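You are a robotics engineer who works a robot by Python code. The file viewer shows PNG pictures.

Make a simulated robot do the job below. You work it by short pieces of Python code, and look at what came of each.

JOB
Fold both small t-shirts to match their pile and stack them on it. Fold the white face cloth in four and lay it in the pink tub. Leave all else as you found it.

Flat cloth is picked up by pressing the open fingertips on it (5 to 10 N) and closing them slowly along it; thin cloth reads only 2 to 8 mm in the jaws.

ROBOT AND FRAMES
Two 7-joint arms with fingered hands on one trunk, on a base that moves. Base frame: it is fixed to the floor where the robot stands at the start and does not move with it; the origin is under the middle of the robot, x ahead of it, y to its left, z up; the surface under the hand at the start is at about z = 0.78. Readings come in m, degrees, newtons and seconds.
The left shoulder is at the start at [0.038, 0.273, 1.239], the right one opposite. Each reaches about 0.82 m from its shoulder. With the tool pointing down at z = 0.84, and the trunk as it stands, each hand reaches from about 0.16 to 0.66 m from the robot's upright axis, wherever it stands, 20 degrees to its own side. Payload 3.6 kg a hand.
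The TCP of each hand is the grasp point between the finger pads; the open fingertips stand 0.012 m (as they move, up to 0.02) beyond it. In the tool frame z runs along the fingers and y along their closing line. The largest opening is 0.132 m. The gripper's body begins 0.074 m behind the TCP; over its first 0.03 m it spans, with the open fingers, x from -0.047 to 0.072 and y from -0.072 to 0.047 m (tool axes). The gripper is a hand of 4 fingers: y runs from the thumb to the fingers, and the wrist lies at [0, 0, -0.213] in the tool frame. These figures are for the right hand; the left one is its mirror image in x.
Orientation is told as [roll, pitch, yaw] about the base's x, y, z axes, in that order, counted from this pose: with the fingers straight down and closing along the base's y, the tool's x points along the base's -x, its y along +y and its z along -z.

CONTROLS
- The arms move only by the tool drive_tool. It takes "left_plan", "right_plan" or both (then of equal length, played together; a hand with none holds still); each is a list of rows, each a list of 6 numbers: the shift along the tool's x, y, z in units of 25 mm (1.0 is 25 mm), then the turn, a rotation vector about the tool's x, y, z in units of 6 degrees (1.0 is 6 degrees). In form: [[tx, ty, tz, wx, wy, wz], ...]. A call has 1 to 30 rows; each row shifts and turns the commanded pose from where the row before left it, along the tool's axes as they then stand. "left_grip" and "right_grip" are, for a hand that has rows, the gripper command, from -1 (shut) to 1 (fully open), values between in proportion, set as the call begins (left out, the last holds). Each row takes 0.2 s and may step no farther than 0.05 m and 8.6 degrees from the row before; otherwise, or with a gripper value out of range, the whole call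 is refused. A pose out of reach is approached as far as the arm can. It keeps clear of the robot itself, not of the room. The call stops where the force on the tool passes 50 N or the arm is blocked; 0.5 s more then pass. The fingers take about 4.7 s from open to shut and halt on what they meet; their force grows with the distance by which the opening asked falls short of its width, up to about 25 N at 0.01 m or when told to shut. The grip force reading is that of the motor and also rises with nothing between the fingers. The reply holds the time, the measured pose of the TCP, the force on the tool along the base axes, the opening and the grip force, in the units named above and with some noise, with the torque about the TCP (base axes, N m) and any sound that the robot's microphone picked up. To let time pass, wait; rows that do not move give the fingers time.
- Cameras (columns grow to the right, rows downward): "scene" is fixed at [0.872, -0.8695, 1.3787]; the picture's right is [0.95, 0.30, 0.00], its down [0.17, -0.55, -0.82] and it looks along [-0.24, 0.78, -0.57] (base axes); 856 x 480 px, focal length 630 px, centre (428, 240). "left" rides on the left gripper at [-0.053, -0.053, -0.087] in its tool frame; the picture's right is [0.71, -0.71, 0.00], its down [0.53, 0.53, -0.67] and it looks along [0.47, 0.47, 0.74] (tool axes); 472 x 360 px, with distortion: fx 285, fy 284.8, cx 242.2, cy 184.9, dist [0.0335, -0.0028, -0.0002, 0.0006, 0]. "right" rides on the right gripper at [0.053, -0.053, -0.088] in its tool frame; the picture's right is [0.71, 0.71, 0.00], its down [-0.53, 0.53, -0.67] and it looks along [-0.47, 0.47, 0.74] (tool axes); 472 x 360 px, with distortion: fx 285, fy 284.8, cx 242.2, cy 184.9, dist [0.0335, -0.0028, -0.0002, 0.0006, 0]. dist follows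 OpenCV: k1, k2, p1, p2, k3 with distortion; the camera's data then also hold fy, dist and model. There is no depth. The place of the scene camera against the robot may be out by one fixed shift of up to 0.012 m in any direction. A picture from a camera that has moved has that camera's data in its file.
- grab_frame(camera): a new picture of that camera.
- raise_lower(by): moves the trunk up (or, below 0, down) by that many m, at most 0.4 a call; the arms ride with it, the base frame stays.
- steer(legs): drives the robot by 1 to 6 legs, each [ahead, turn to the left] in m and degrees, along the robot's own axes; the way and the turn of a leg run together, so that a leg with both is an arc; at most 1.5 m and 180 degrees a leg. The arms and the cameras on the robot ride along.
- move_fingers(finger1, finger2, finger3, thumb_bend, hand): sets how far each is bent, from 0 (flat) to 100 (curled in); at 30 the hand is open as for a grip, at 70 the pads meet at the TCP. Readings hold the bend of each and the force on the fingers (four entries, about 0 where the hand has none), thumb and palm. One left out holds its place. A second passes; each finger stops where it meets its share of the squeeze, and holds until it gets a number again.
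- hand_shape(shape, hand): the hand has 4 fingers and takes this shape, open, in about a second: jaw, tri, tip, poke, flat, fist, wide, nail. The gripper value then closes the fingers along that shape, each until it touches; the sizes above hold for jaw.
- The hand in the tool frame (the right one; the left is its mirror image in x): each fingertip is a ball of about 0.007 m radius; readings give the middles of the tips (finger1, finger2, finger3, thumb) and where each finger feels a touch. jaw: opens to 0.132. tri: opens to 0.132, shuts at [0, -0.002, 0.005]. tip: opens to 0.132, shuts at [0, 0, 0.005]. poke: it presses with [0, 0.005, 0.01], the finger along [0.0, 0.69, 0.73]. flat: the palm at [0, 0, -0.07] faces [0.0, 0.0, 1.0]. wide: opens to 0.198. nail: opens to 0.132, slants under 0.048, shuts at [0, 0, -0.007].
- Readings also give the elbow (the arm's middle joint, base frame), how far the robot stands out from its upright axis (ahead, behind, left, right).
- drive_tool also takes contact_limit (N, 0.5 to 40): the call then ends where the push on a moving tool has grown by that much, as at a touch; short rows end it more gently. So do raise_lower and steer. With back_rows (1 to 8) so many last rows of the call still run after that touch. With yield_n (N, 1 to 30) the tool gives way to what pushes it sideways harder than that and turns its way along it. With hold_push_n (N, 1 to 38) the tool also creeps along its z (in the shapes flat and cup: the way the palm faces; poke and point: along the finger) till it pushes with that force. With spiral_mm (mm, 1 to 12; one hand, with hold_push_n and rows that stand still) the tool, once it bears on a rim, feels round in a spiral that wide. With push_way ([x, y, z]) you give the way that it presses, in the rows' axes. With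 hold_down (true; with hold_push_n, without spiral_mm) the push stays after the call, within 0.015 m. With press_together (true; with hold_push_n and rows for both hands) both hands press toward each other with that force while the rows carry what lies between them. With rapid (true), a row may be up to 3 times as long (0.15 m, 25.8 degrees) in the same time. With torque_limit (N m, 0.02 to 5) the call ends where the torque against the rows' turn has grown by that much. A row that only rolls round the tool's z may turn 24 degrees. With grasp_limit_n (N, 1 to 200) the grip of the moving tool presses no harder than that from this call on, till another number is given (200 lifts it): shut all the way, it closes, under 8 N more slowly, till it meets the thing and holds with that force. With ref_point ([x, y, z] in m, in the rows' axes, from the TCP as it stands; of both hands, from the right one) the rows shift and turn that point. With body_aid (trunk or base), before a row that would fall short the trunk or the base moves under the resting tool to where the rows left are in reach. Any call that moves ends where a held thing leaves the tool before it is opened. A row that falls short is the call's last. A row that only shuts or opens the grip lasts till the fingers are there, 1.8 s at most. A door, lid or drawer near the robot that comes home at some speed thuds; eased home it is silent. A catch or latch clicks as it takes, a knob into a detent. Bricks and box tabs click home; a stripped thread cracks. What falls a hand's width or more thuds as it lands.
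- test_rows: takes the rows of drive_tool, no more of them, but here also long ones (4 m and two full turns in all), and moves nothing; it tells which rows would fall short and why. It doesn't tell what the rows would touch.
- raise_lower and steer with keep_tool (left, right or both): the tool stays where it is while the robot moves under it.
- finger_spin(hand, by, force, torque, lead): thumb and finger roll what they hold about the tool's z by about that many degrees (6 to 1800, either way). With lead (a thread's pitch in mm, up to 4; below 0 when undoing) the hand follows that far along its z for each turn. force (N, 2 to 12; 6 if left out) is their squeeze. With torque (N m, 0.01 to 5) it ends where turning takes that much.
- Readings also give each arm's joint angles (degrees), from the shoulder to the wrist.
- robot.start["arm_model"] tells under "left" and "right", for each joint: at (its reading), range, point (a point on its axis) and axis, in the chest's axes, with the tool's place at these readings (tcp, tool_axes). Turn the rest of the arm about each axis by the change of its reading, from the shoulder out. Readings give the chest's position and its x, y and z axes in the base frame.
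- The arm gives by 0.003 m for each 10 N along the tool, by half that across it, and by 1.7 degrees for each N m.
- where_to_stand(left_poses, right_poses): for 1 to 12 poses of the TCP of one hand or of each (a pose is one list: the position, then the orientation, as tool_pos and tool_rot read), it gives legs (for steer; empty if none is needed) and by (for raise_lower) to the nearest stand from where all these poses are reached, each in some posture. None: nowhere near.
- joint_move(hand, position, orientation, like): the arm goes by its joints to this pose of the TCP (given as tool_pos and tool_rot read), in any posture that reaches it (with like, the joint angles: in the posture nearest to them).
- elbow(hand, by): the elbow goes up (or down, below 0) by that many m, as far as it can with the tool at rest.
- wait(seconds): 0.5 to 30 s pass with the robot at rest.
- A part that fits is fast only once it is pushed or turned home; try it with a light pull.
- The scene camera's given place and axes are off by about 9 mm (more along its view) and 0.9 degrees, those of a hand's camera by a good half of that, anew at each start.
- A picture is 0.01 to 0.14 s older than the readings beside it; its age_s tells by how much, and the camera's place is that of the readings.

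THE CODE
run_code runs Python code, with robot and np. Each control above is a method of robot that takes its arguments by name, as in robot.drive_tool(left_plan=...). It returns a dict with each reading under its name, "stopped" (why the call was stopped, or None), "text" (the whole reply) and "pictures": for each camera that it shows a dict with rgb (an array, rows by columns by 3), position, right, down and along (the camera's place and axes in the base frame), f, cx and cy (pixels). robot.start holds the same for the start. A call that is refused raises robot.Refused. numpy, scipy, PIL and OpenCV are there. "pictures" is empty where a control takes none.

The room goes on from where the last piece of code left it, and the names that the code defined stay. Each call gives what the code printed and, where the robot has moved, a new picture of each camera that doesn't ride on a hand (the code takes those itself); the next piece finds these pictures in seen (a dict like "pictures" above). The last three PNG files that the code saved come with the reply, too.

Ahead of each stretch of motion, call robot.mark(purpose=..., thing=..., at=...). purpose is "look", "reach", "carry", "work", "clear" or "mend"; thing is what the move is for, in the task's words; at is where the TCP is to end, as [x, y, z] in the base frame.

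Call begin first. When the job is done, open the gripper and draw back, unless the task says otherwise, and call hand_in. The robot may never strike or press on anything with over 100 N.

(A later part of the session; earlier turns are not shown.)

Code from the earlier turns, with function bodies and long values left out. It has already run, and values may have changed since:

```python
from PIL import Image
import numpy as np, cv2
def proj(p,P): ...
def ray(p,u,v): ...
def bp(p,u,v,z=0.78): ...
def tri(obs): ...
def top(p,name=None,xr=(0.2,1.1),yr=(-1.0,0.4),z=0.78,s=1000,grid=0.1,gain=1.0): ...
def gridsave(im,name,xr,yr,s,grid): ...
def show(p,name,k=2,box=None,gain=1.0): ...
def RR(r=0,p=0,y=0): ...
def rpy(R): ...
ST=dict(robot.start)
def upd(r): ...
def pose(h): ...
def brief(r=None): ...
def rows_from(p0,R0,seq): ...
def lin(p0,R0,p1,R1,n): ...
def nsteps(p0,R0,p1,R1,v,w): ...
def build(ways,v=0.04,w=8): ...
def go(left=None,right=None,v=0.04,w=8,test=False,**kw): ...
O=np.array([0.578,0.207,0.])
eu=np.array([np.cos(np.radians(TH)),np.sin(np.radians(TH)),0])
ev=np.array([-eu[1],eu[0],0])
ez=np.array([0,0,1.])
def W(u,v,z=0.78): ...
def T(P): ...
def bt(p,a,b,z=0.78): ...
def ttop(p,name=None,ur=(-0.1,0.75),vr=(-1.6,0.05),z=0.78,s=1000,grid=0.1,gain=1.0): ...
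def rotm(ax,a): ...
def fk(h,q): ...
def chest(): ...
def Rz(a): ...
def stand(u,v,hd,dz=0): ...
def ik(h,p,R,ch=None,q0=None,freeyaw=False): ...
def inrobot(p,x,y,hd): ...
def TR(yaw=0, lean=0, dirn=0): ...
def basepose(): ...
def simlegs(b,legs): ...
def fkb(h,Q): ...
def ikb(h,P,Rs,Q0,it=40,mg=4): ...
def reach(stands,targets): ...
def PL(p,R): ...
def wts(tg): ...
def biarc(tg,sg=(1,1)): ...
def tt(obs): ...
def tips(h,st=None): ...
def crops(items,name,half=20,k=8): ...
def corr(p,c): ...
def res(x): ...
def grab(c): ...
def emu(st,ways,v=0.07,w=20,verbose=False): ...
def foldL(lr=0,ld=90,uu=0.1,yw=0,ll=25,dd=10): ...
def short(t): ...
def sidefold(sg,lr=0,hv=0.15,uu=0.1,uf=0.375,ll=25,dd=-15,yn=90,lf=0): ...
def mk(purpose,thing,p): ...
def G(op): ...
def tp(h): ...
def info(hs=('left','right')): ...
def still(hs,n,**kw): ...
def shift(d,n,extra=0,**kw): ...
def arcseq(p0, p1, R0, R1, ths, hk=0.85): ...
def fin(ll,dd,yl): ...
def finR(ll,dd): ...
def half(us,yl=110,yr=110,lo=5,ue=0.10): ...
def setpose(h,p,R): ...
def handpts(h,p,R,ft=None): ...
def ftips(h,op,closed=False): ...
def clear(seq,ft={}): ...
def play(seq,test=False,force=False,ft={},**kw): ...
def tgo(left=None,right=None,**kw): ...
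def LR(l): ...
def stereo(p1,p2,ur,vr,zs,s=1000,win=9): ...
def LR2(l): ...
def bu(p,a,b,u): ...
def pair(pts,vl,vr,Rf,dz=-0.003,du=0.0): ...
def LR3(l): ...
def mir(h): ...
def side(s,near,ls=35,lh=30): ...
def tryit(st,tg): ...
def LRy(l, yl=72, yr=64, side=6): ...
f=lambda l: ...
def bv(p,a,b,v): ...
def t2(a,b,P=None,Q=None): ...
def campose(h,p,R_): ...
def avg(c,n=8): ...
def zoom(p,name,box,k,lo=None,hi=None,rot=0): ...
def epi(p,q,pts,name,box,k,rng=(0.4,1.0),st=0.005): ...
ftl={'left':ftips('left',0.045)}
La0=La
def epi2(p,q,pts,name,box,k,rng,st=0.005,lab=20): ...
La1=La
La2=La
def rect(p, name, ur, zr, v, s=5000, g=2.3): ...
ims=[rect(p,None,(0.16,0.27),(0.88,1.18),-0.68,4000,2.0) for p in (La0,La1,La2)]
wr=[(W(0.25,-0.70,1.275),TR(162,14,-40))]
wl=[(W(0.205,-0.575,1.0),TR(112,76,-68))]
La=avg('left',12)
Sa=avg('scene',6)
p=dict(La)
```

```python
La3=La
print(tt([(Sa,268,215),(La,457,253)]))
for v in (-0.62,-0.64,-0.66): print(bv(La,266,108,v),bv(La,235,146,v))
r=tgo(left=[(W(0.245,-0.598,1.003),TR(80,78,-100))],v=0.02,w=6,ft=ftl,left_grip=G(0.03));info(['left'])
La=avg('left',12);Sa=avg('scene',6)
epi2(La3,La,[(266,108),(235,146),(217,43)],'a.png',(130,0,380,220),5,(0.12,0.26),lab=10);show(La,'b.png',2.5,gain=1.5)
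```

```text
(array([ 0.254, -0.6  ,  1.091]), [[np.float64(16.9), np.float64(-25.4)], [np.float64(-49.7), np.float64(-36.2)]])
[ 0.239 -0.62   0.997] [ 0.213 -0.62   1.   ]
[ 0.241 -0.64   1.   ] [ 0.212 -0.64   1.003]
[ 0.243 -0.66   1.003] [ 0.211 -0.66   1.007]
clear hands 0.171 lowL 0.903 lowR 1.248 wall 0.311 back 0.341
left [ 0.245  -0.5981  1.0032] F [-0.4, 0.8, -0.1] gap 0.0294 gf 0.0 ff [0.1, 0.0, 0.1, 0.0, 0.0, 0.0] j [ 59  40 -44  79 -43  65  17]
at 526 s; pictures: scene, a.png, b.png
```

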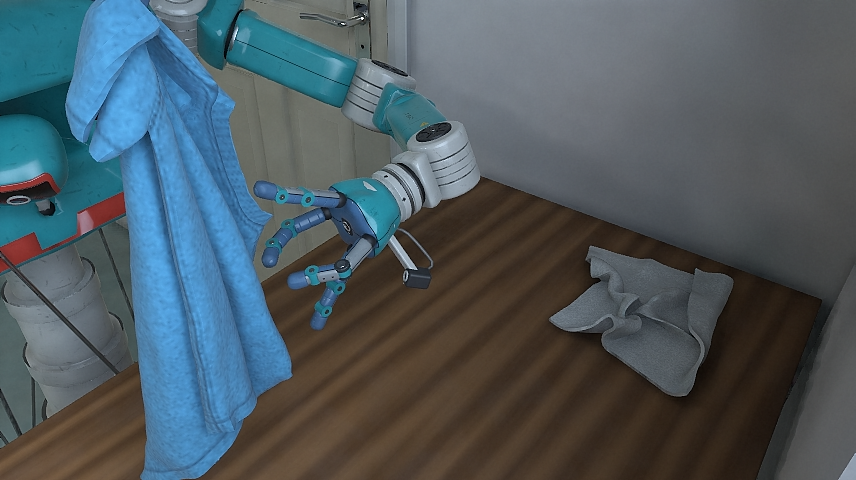

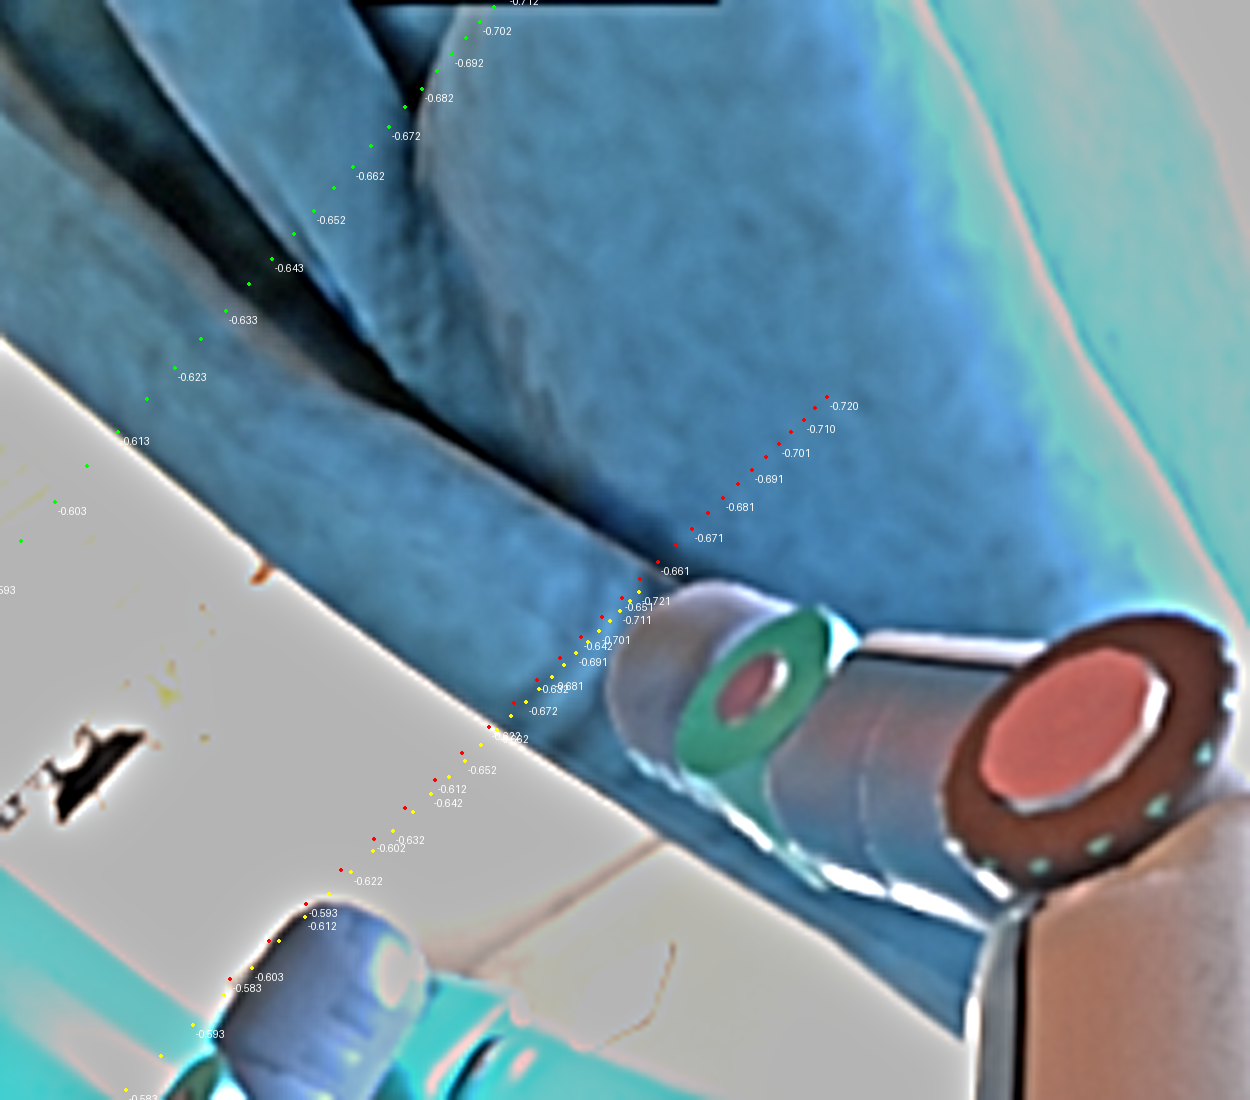

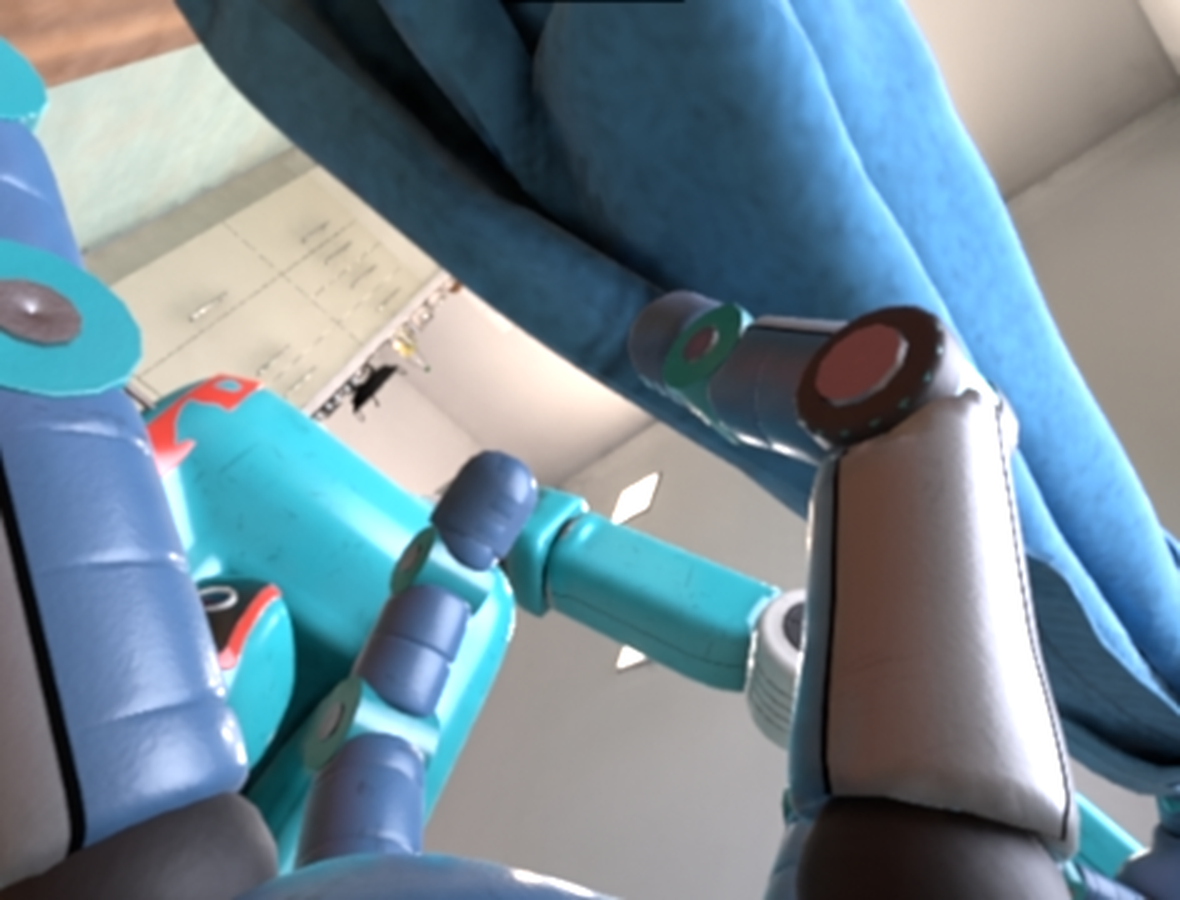

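```python
La4=La
zoom(Sa,'a.png',(120,40,360,400),3.5)
print('neckA',tt([(Sa,235,103),(La3,457,253)]))
print('neckB',tt([(Sa,272,215),(La4,410,221)]))
print('sleeve tip',tt([(La3,82,15),(La4,72,0)]))
show(La4,'b.png',4,(330,130,472,360),1.8)
Ra=avg('right',6);show(Ra,'c.png',2.5,gain=1.3)
for P in [(0.243,-0.66,1.003),(0.26,-0.63,1.085)]: print(proj(Ra,W(*P)))
```

```text
neckA (array([ 0.279, -0.653,  1.195]), [[np.float64(-0.6), np.float64(0.7)], [np.float64(0.9), np.float64(0.5)]])
neckB (array([ 0.277, -0.635,  1.091]), [[np.float64(0.1), np.float64(-0.1)], [np.float64(-0.1), np.float64(-0.2)]])
sleeve tip (array([ 0.199, -0.671,  0.889]), [[np.float64(2.3), np.float64(2.8)], [np.float64(-3.2), np.float64(-2.7)]])
[139.71350024  23.49386928]
[96.73578686 -5.28334914]
at 526 s; pictures: a.png, b.png, c.png
```

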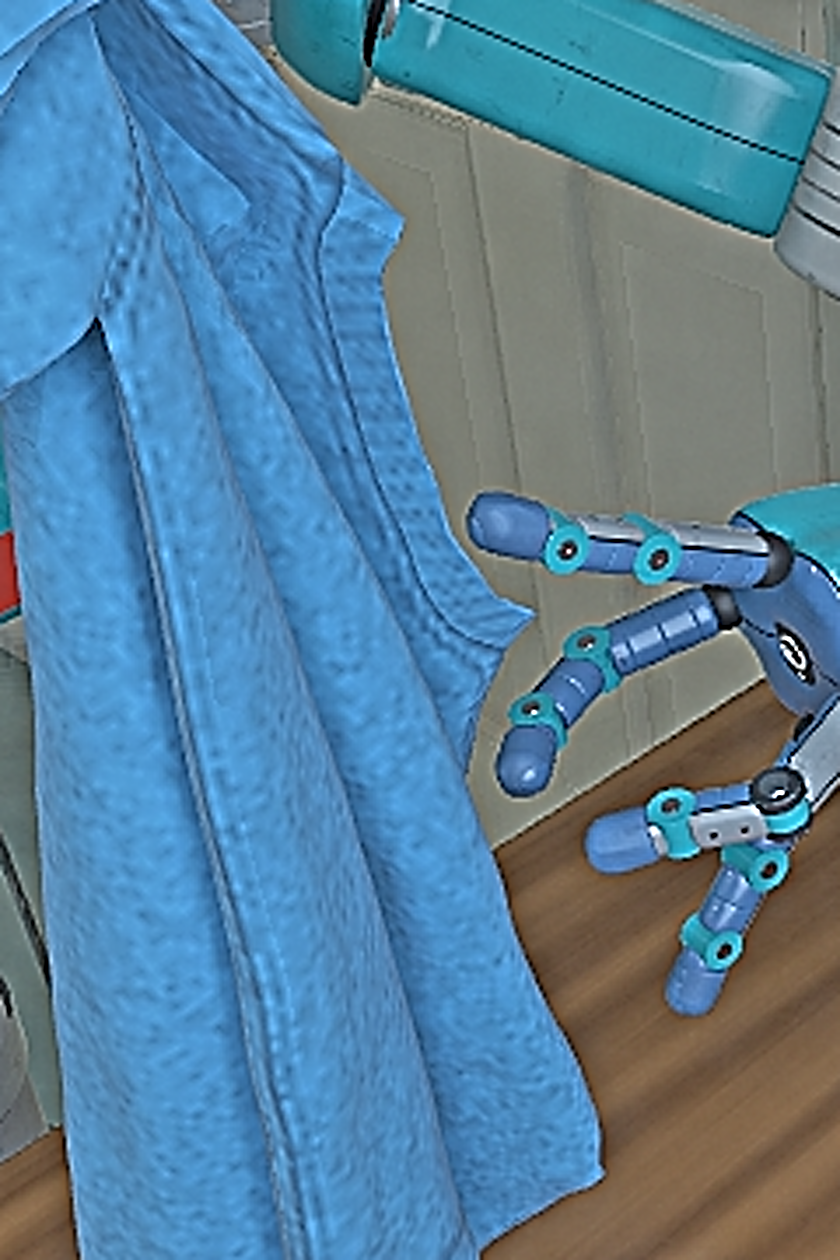

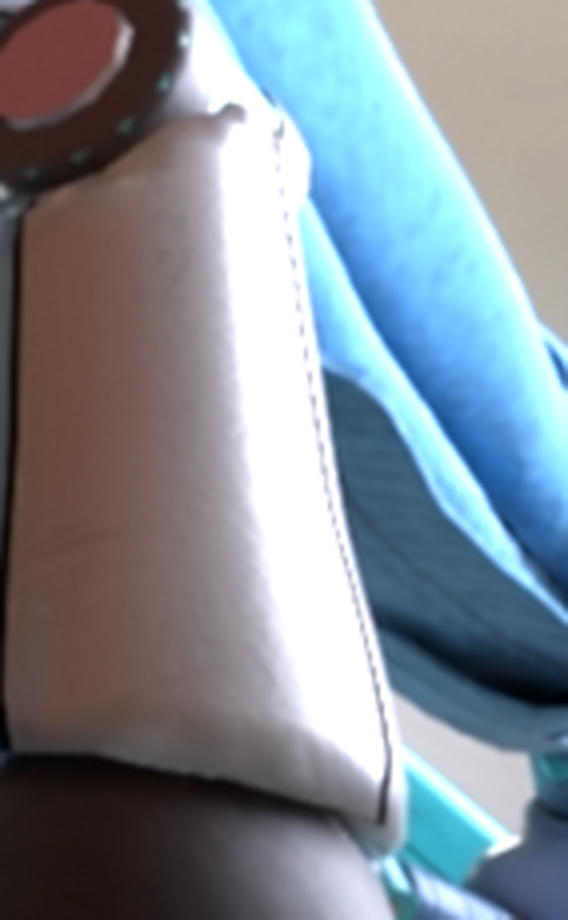

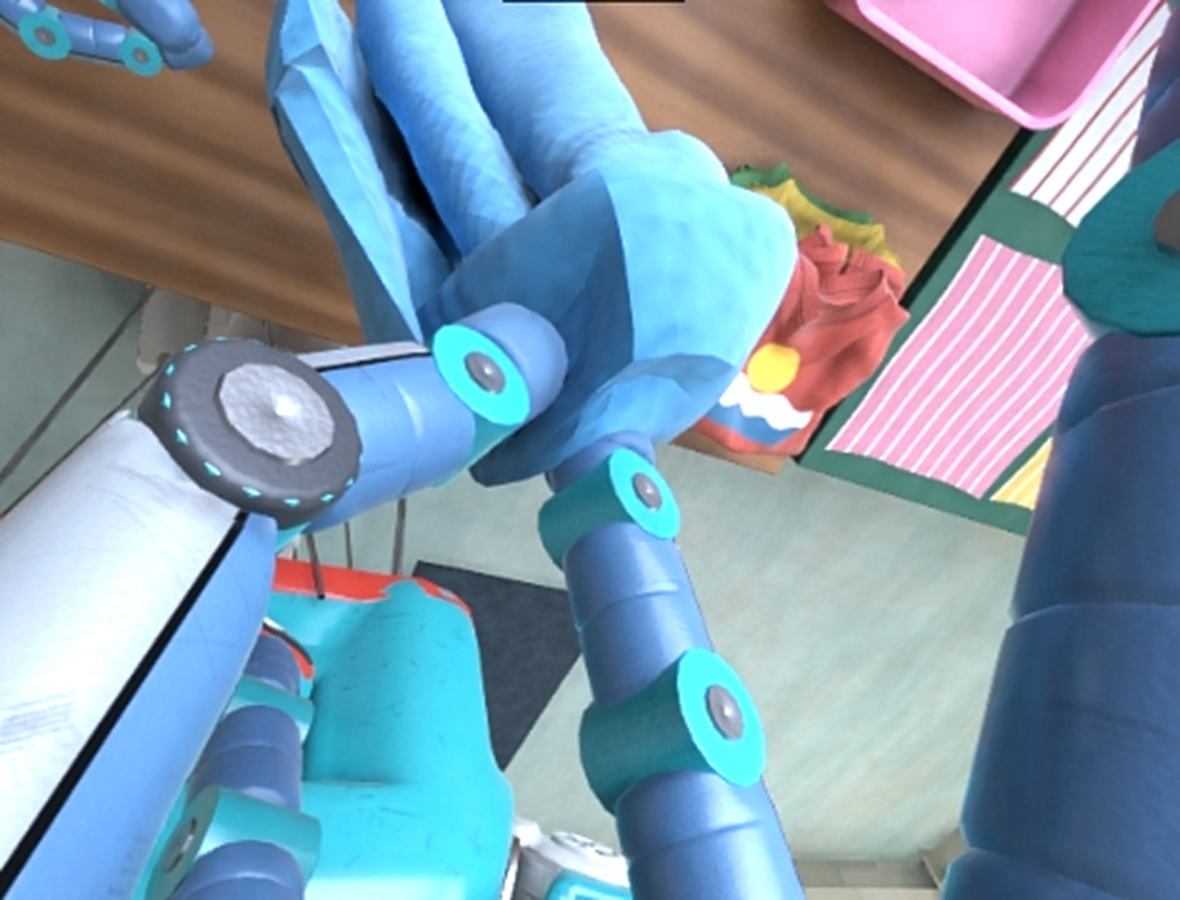

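```python
mk('reach','blue t-shirt',W(0.235,-0.667,1.005))
Rl=TR(52,80,-115);ftl={'left':ftips('left',0.028)}
r=tgo(left=[(W(0.252,-0.631,1.008),Rl),(W(0.235,-0.667,1.004),Rl)],v=[0.012,0.01],w=6,ft=ftl);info(['left'])
La=avg('left',8);Sa=avg('scene',4)
p=dict(La);p['rgb']=np.clip(La['rgb'],0,140)*1.8
zoom(p,'a.png',(100,0,400,260),4);show(La,'b.png',2.5,gain=1.5)
```

```text
clear hands 0.150 lowL 0.905 lowR 1.248 wall 0.328 back 0.281
left [ 0.2351 -0.6673  1.0039] F [-0.3, 0.6, -0.3] gap 0.0294 gf 0.1 ff [0.0, 0.0, 0.1, 0.0, 0.0, 0.0] j [ 67  24 -44  60 -43  80  -3]
at 530 s; pictures: scene, a.png, b.png
```

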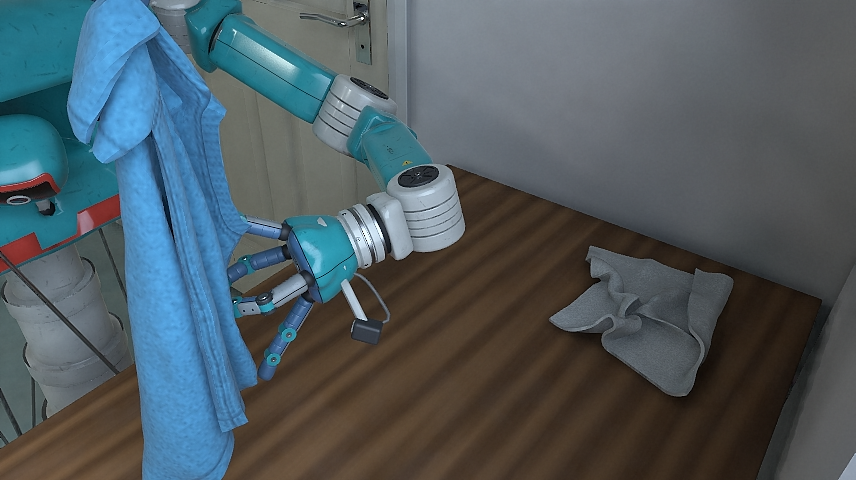

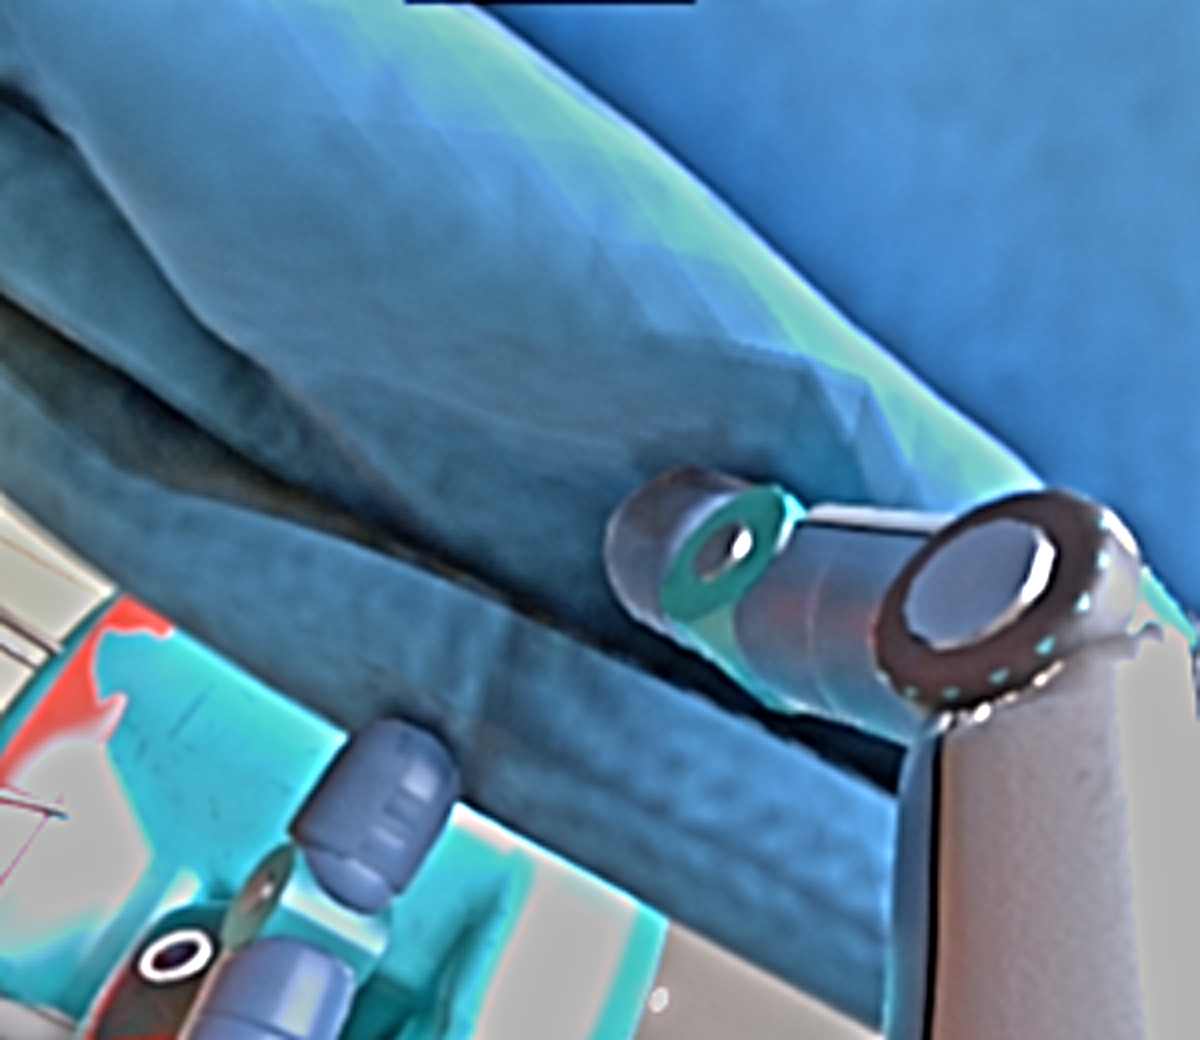

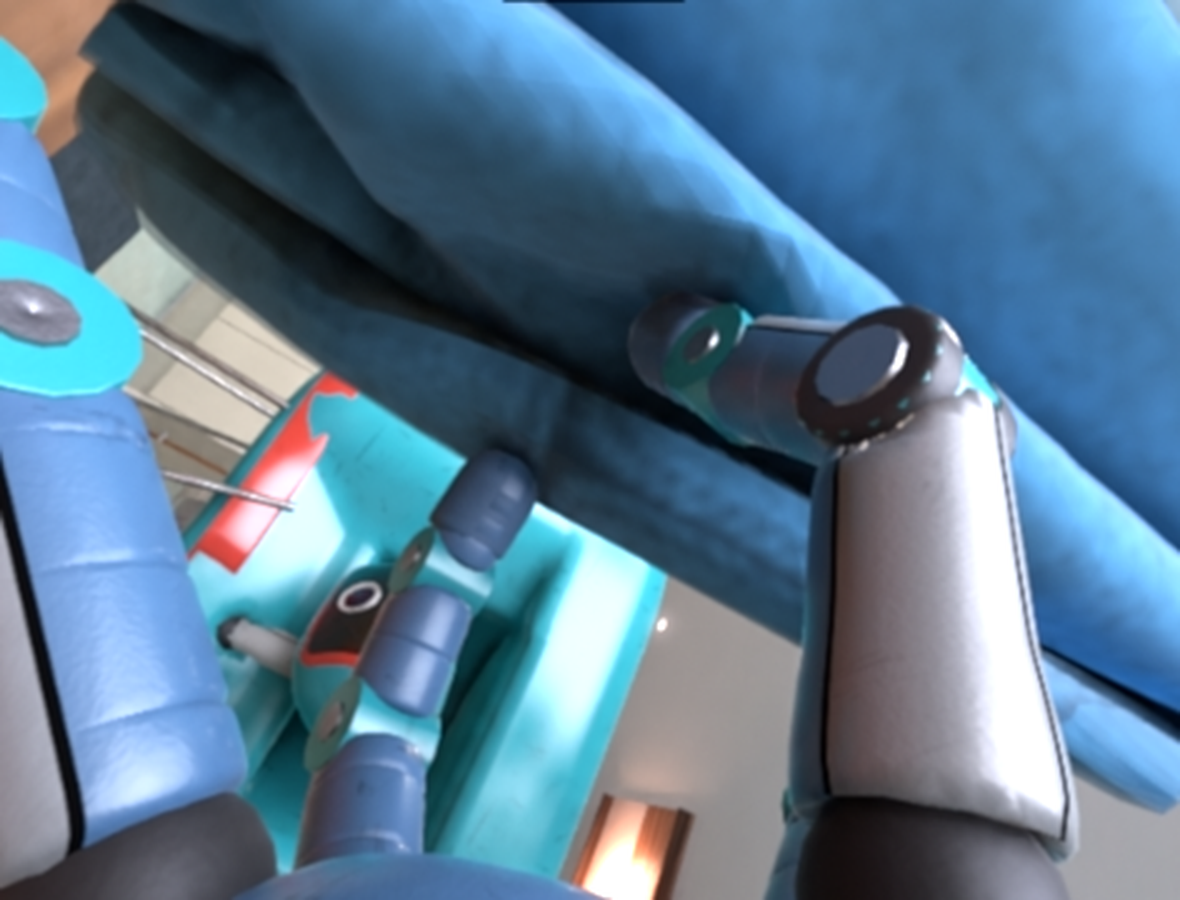

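```python
d=pose('left')[1][:,2]
r=shift({'left':0.007*d},4,extra=3,left_grip=-1);info(['left'])
La=avg('left',6);p=dict(La);p['rgb']=np.clip(La['rgb'],0,140)*1.8;zoom(p,'a.png',(100,0,400,260),4)
mk('carry','blue t-shirt',W(0.25,-0.5,1.2))
r=tgo(left=[(W(0.245,-0.60,1.025),TR(62,76,-108))],v=0.016,w=6);info()
La=avg('left',6);show(La,'b.png',2.5,gain=1.5)
```

```text
left [ 0.2324 -0.6731  1.0025] F [-0.4, 0.8, 0.2] gap 0.0 gf 25.7 ff [0.0, 0.1, 0.0, 0.0, 0.0, 0.1] j [ 67  23 -44  60 -43  79  -2]
clear hands 0.147 lowL 0.908 lowR 1.248 wall 0.335 back 0.302
left [ 0.2448 -0.6006  1.0252] F [-0.6, 0.8, 0.2] gap 0.0 gf 25.5 ff [0.0, 0.0, 0.0, 0.1, 0.0, 0.0] j [ 65  36 -43  71 -43  76   7]
right [ 0.25   -0.7011  1.2748] F [-1.4, -0.3, -1.2] gap 0.0 gf 25.5 ff [0.1, 0.0, 0.0, 0.0, 0.0, 0.0] j [135  20 -86  34 -69 115 -28]
at 537 s; pictures: scene, a.png, b.png
```

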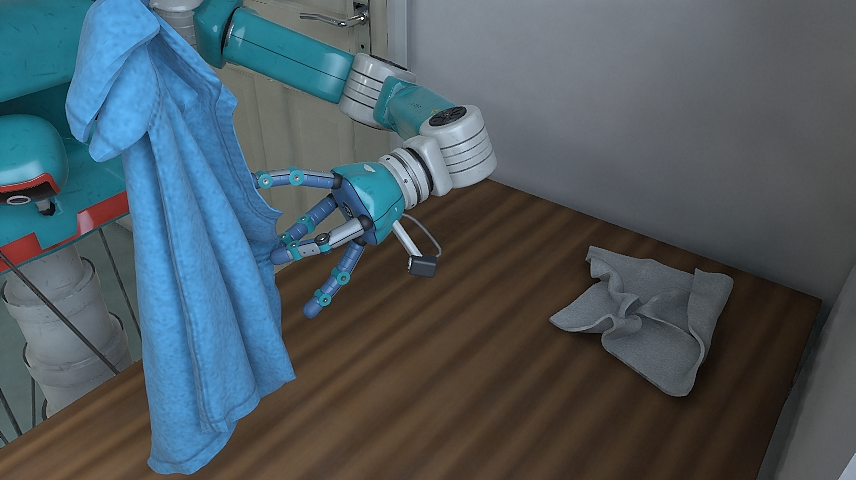

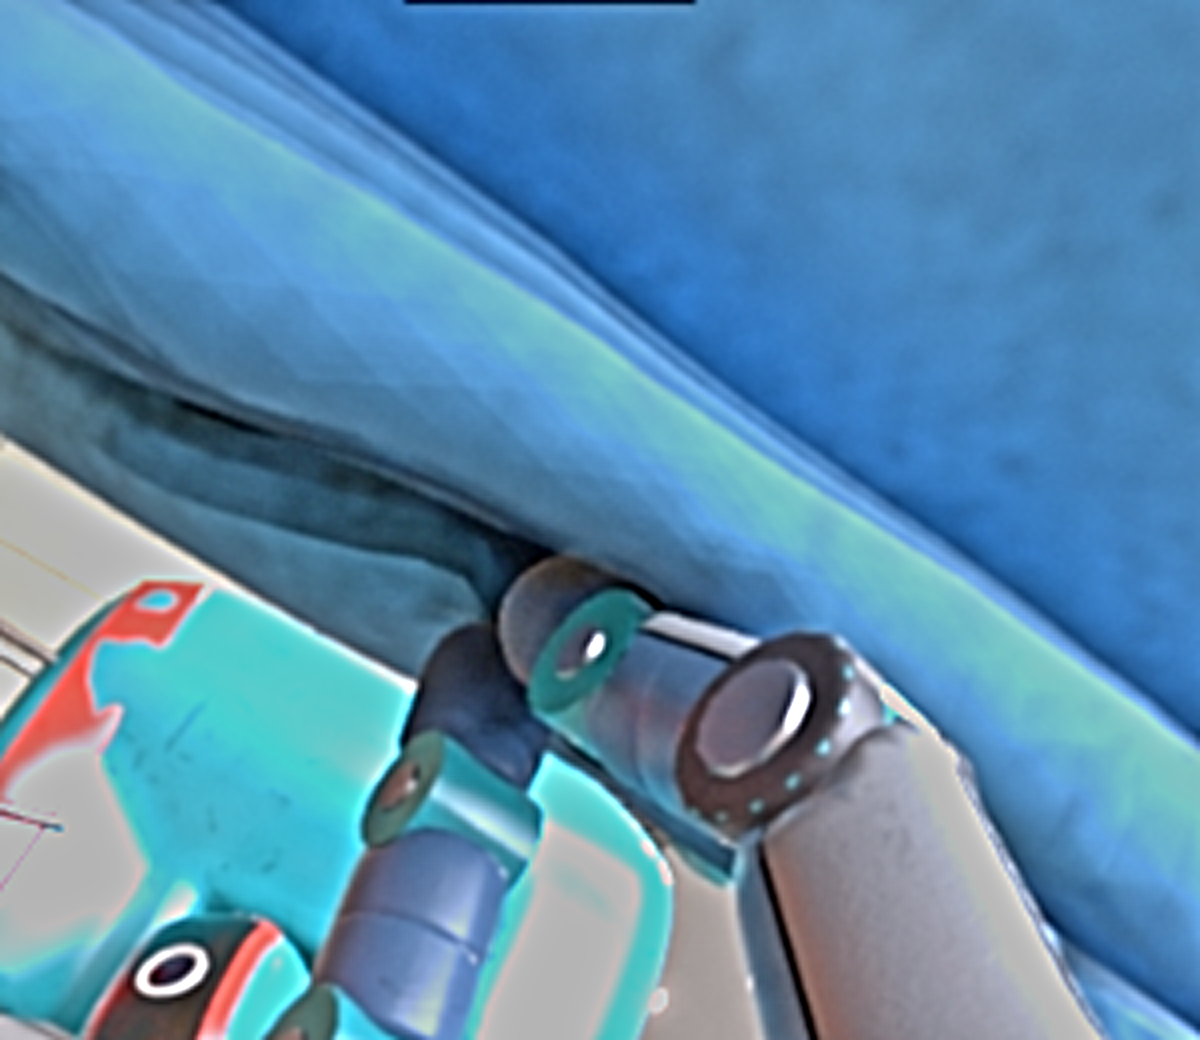

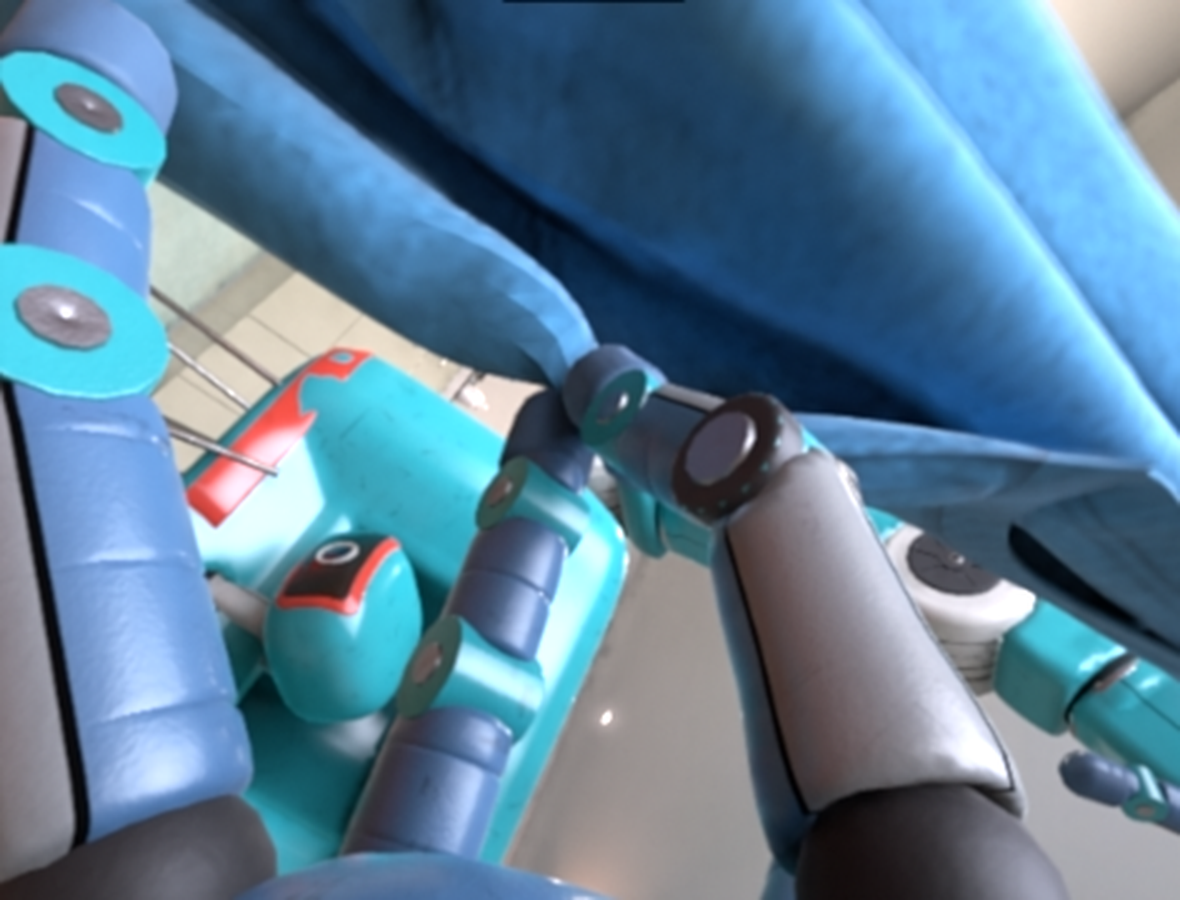

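```python
c=-0.645;hw=0.134
g=lambda l:LRy(l,96,84,5)
spl=[(W(0.27,-0.545,1.10),TR(80,58,-80)),(W(0.33,c+hw,1.20),TR(92,48,-30)),(W(0.40,c+hw,1.23),g(58)[0])]
spr=[(W(0.27,-0.745,1.265),TR(130,18,0)),(W(0.33,c-hw+0.002,1.24),TR(100,38,8)),(W(0.40,c-hw,1.23),g(58)[1])]
go(left=spl,right=spr,v=0.03,test=True)
lay=[(0.47,1.19,66),(0.42,1.13,62),(0.33,1.06,56),(0.22,0.97,50),(0.11,0.885,44),(0.05,0.835,40),(0.02,0.815,38)]
wl,wr=pair(lay,c+hw,c-hw,g,dz=0)
for bu_ in (-0.29,-0.31,-0.33):
    print(bu_,short(emu((bu_,-0.665,0,-0.096),{'left':spl[-1:]+wl,'right':spr[-1:]+wr})))
```

```text
clear hands 0.094 lowL 0.950 lowR 1.200 wall 0.299 back 0.271
every row is in reach
left fingertips at the last pose, as now bent (base frame): [[0.802, -0.343, 1.216], [0.779, -0.414, 1.221], [0.753, -0.482, 1.24], [0.783, -0.414, 1.231]]
right fingertips at the last pose, as now bent (base frame): [[0.651, -0.741, 1.217], [0.687, -0.663, 1.222], [0.712, -0.586, 1.244], [0.692, -0.667, 1.233]]
-0.29 (19 rows) left : row 18, 19 (row 18: joint 4, 7 at its end (1 is at the shoulder); short by 0.037 m and 2.0 degrees 
-0.31 (19 rows) left : row 19 (row 19: joint 4, 7 at its end (1 is at the shoulder); short by 0.008 m and 0.0 degrees
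-0.33 (19 rows) every row is in reach
at 537 s; pictures: scene
```

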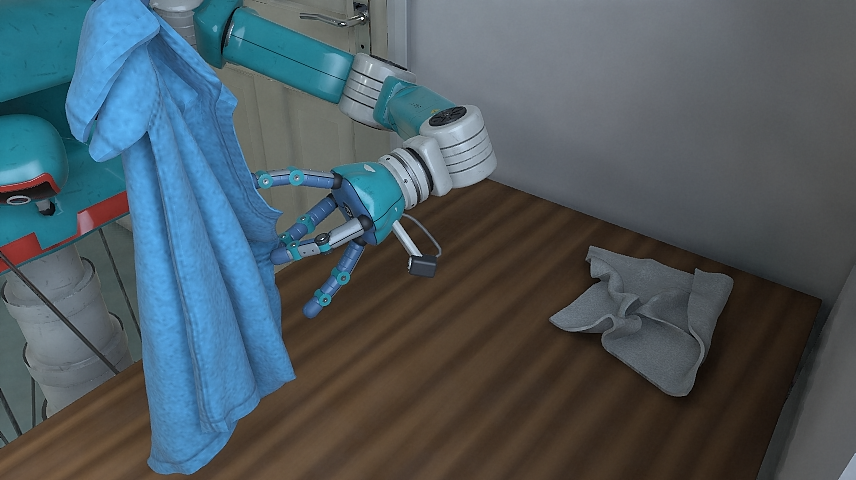

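```python
mk('carry','blue t-shirt',W(0.40,c+hw,1.23))
r=tgo(left=spl,right=spr,v=0.028,w=7);info()
S=avg('scene',3);L=grab('left');R=grab('right');show(L,'a.png',2,gain=1.3);show(R,'b.png',2)
```

```text
clear hands 0.094 lowL 0.949 lowR 1.200 wall 0.299 back 0.271
left [ 0.4002 -0.5109  1.2307] F [-0.3, 0.1, -0.7] gap 0.0 gf 24.8 ff [0.0, 0.0, 0.0, 0.0, 0.1, 0.0] j [ 109   48  -70   82 -116   69   67]
right [ 0.3999 -0.7786  1.2304] F [-2.8, 1.8, -3.3] gap 0.0 gf 24.7 ff [0.1, 0.1, 0.0, 0.0, 0.0, 0.0] j [ 126   52  -97   86 -105   58   80]
at 543 s; pictures: scene, a.png, b.png
```

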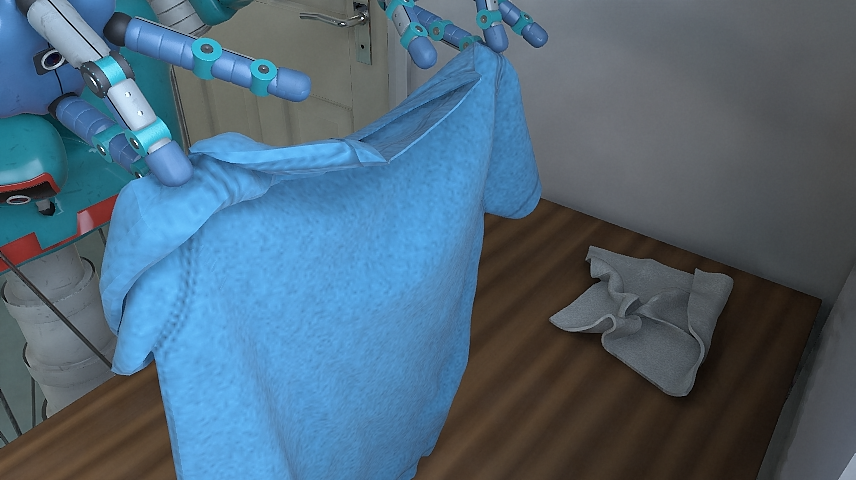

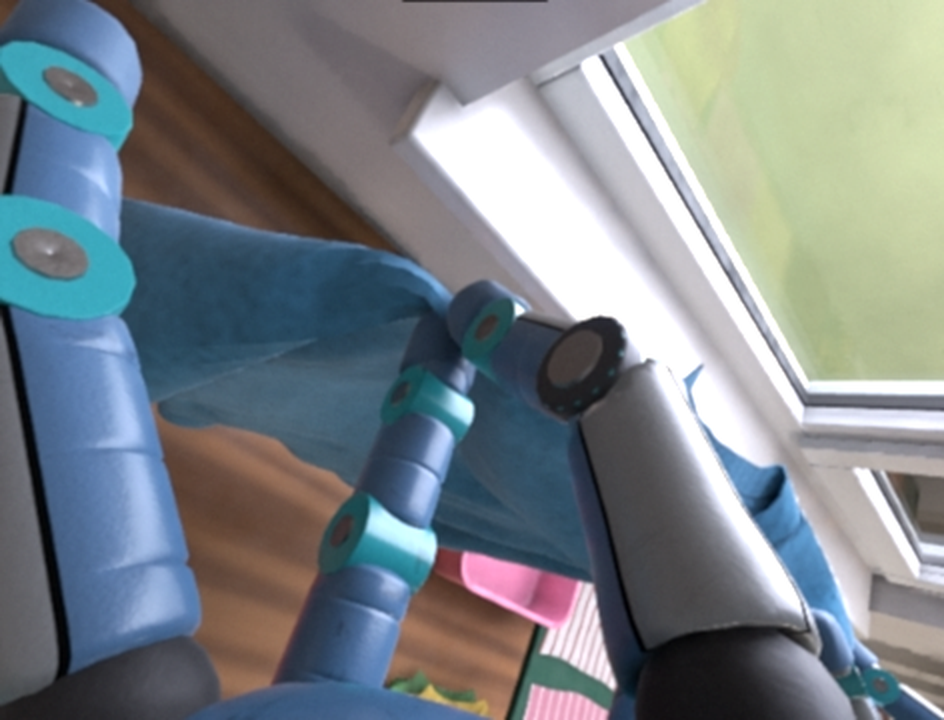

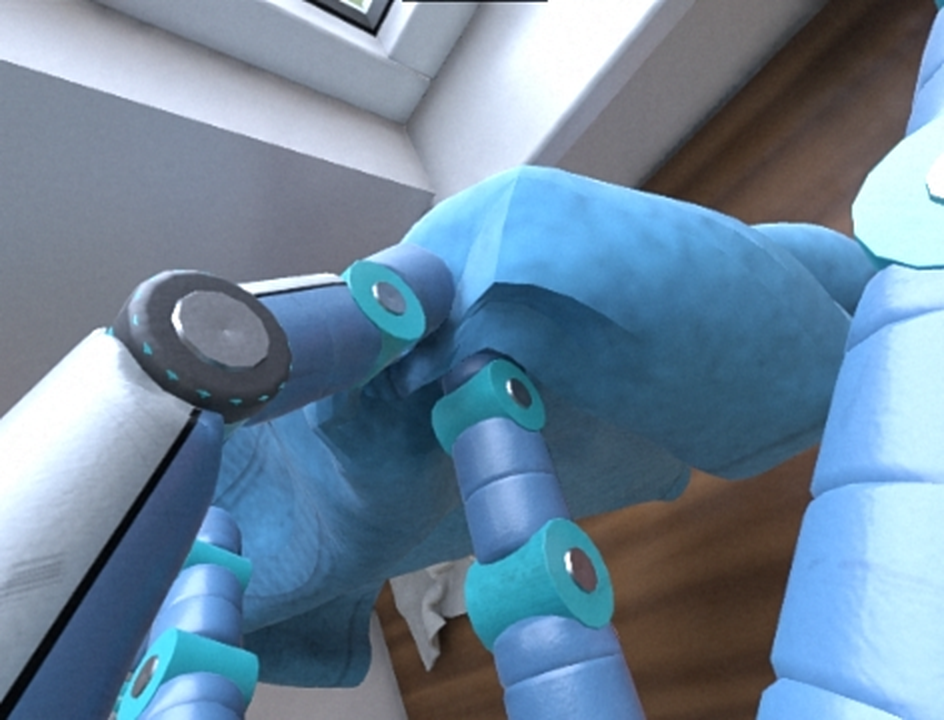

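```python
hw=0.138
mk('carry','blue t-shirt',W(0.02,c+hw,0.815))
wl,wr=pair([(0.465,1.205,64)],c+hw,c-hw,g,dz=0)
r=tgo(left=wl,right=wr,v=0.02,w=5);info()
S=grab('scene');show(S,'a.png',1.5,gain=1.3)
wl,wr=pair([(0.43,1.14,62),(0.34,1.06,56),(0.225,0.965,50)],c+hw,c-hw,g,dz=0)
r=tgo(left=wl,right=wr,v=0.02,w=5);info()
S=grab('scene');ttop(S,'b.png',ur=(0.0,0.55),vr=(-0.9,-0.35),z=0.785,s=1600,grid=0.05,gain=1.3)
```

```text
clear hands 0.098 lowL 1.170 lowR 1.170 wall 0.410 back 0.206
left [ 0.4641 -0.5077  1.204 ] F [-0.3, 0.4, -0.2] gap 0.0 gf 24.7 ff [0.0, 0.0, 0.0, 0.1, 0.0, 0.0] j [ 104   43  -72   71 -125   59   66]
right [ 0.4656 -0.7838  1.205 ] F [-3.0, 2.4, -3.0] gap 0.0 gf 25.1 ff [0.0, 0.0, 0.1, 0.1, 0.1, 0.0] j [ 119   46  -99   76 -115   51   80]
clear hands 0.106 lowL 0.941 lowR 0.941 wall 0.409 back 0.209
left [ 0.2256 -0.5067  0.9654] F [0.0, 0.3, -0.4] gap 0.0 gf 24.7 ff [0.1, 0.0, 0.1, 0.0, 0.0, 0.1] j [  85   56  -80  133 -143   82  107]
right [ 0.2237 -0.7824  0.9658] F [-2.6, 1.8, -2.5] gap 0.0 gf 24.7 ff [0.1, 0.0, 0.0, 0.0, 0.1, 0.1] j [ 109   52 -105  134 -139   75  129]
at 551 s; pictures: scene, a.png, b.png
```

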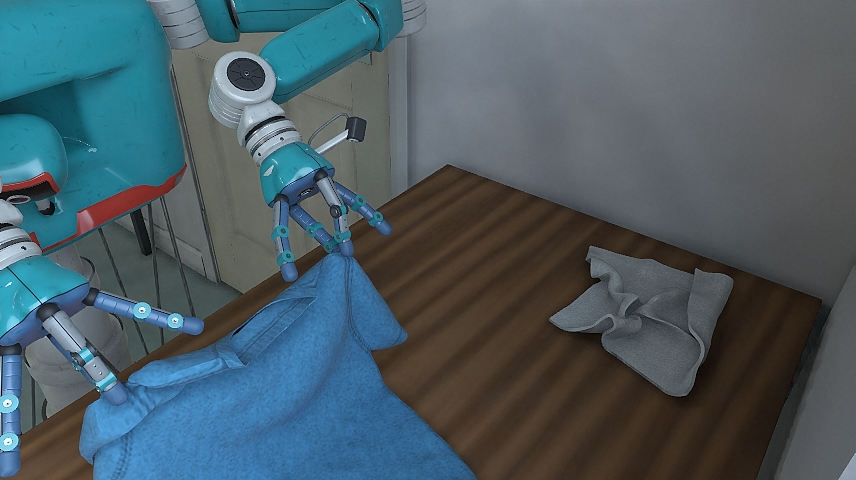

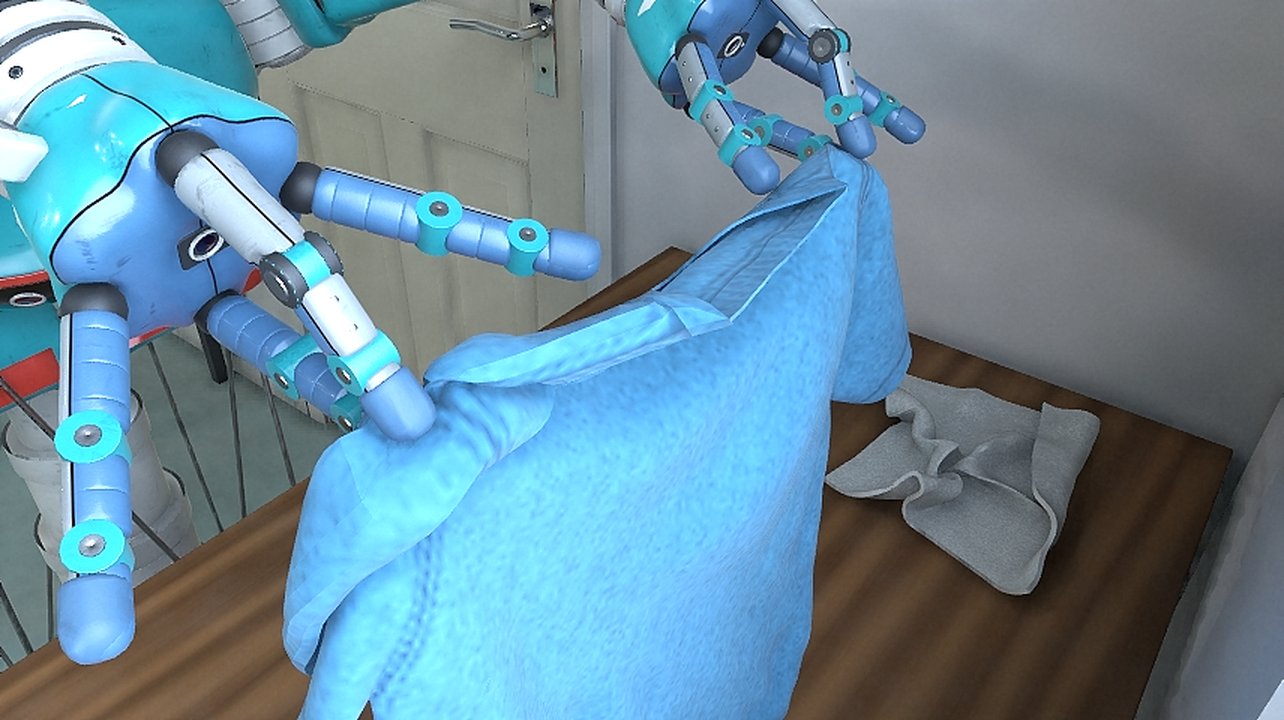

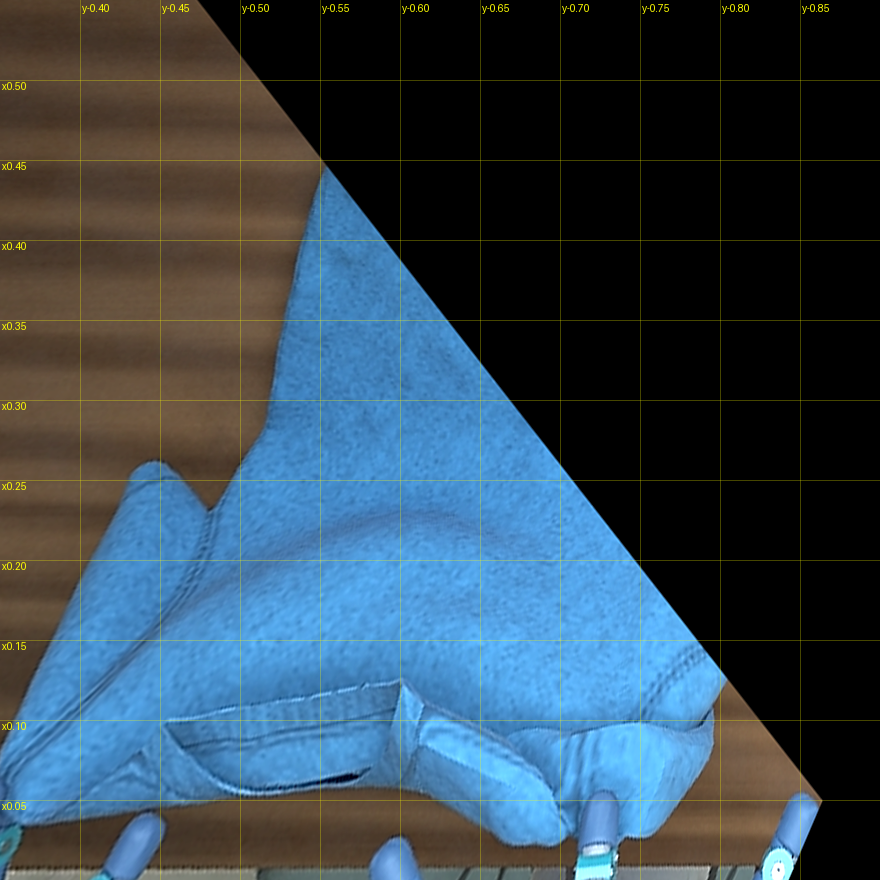

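```python
L=avg('left',4);R=avg('right',4);show(L,'a.png',2.5,gain=1.4);show(R,'b.png',2.5)
S=avg('scene',4);zoom(S,'c.png',(250,230,500,480),4)
```

```text
at 559 s; pictures: a.png, b.png, c.png
```

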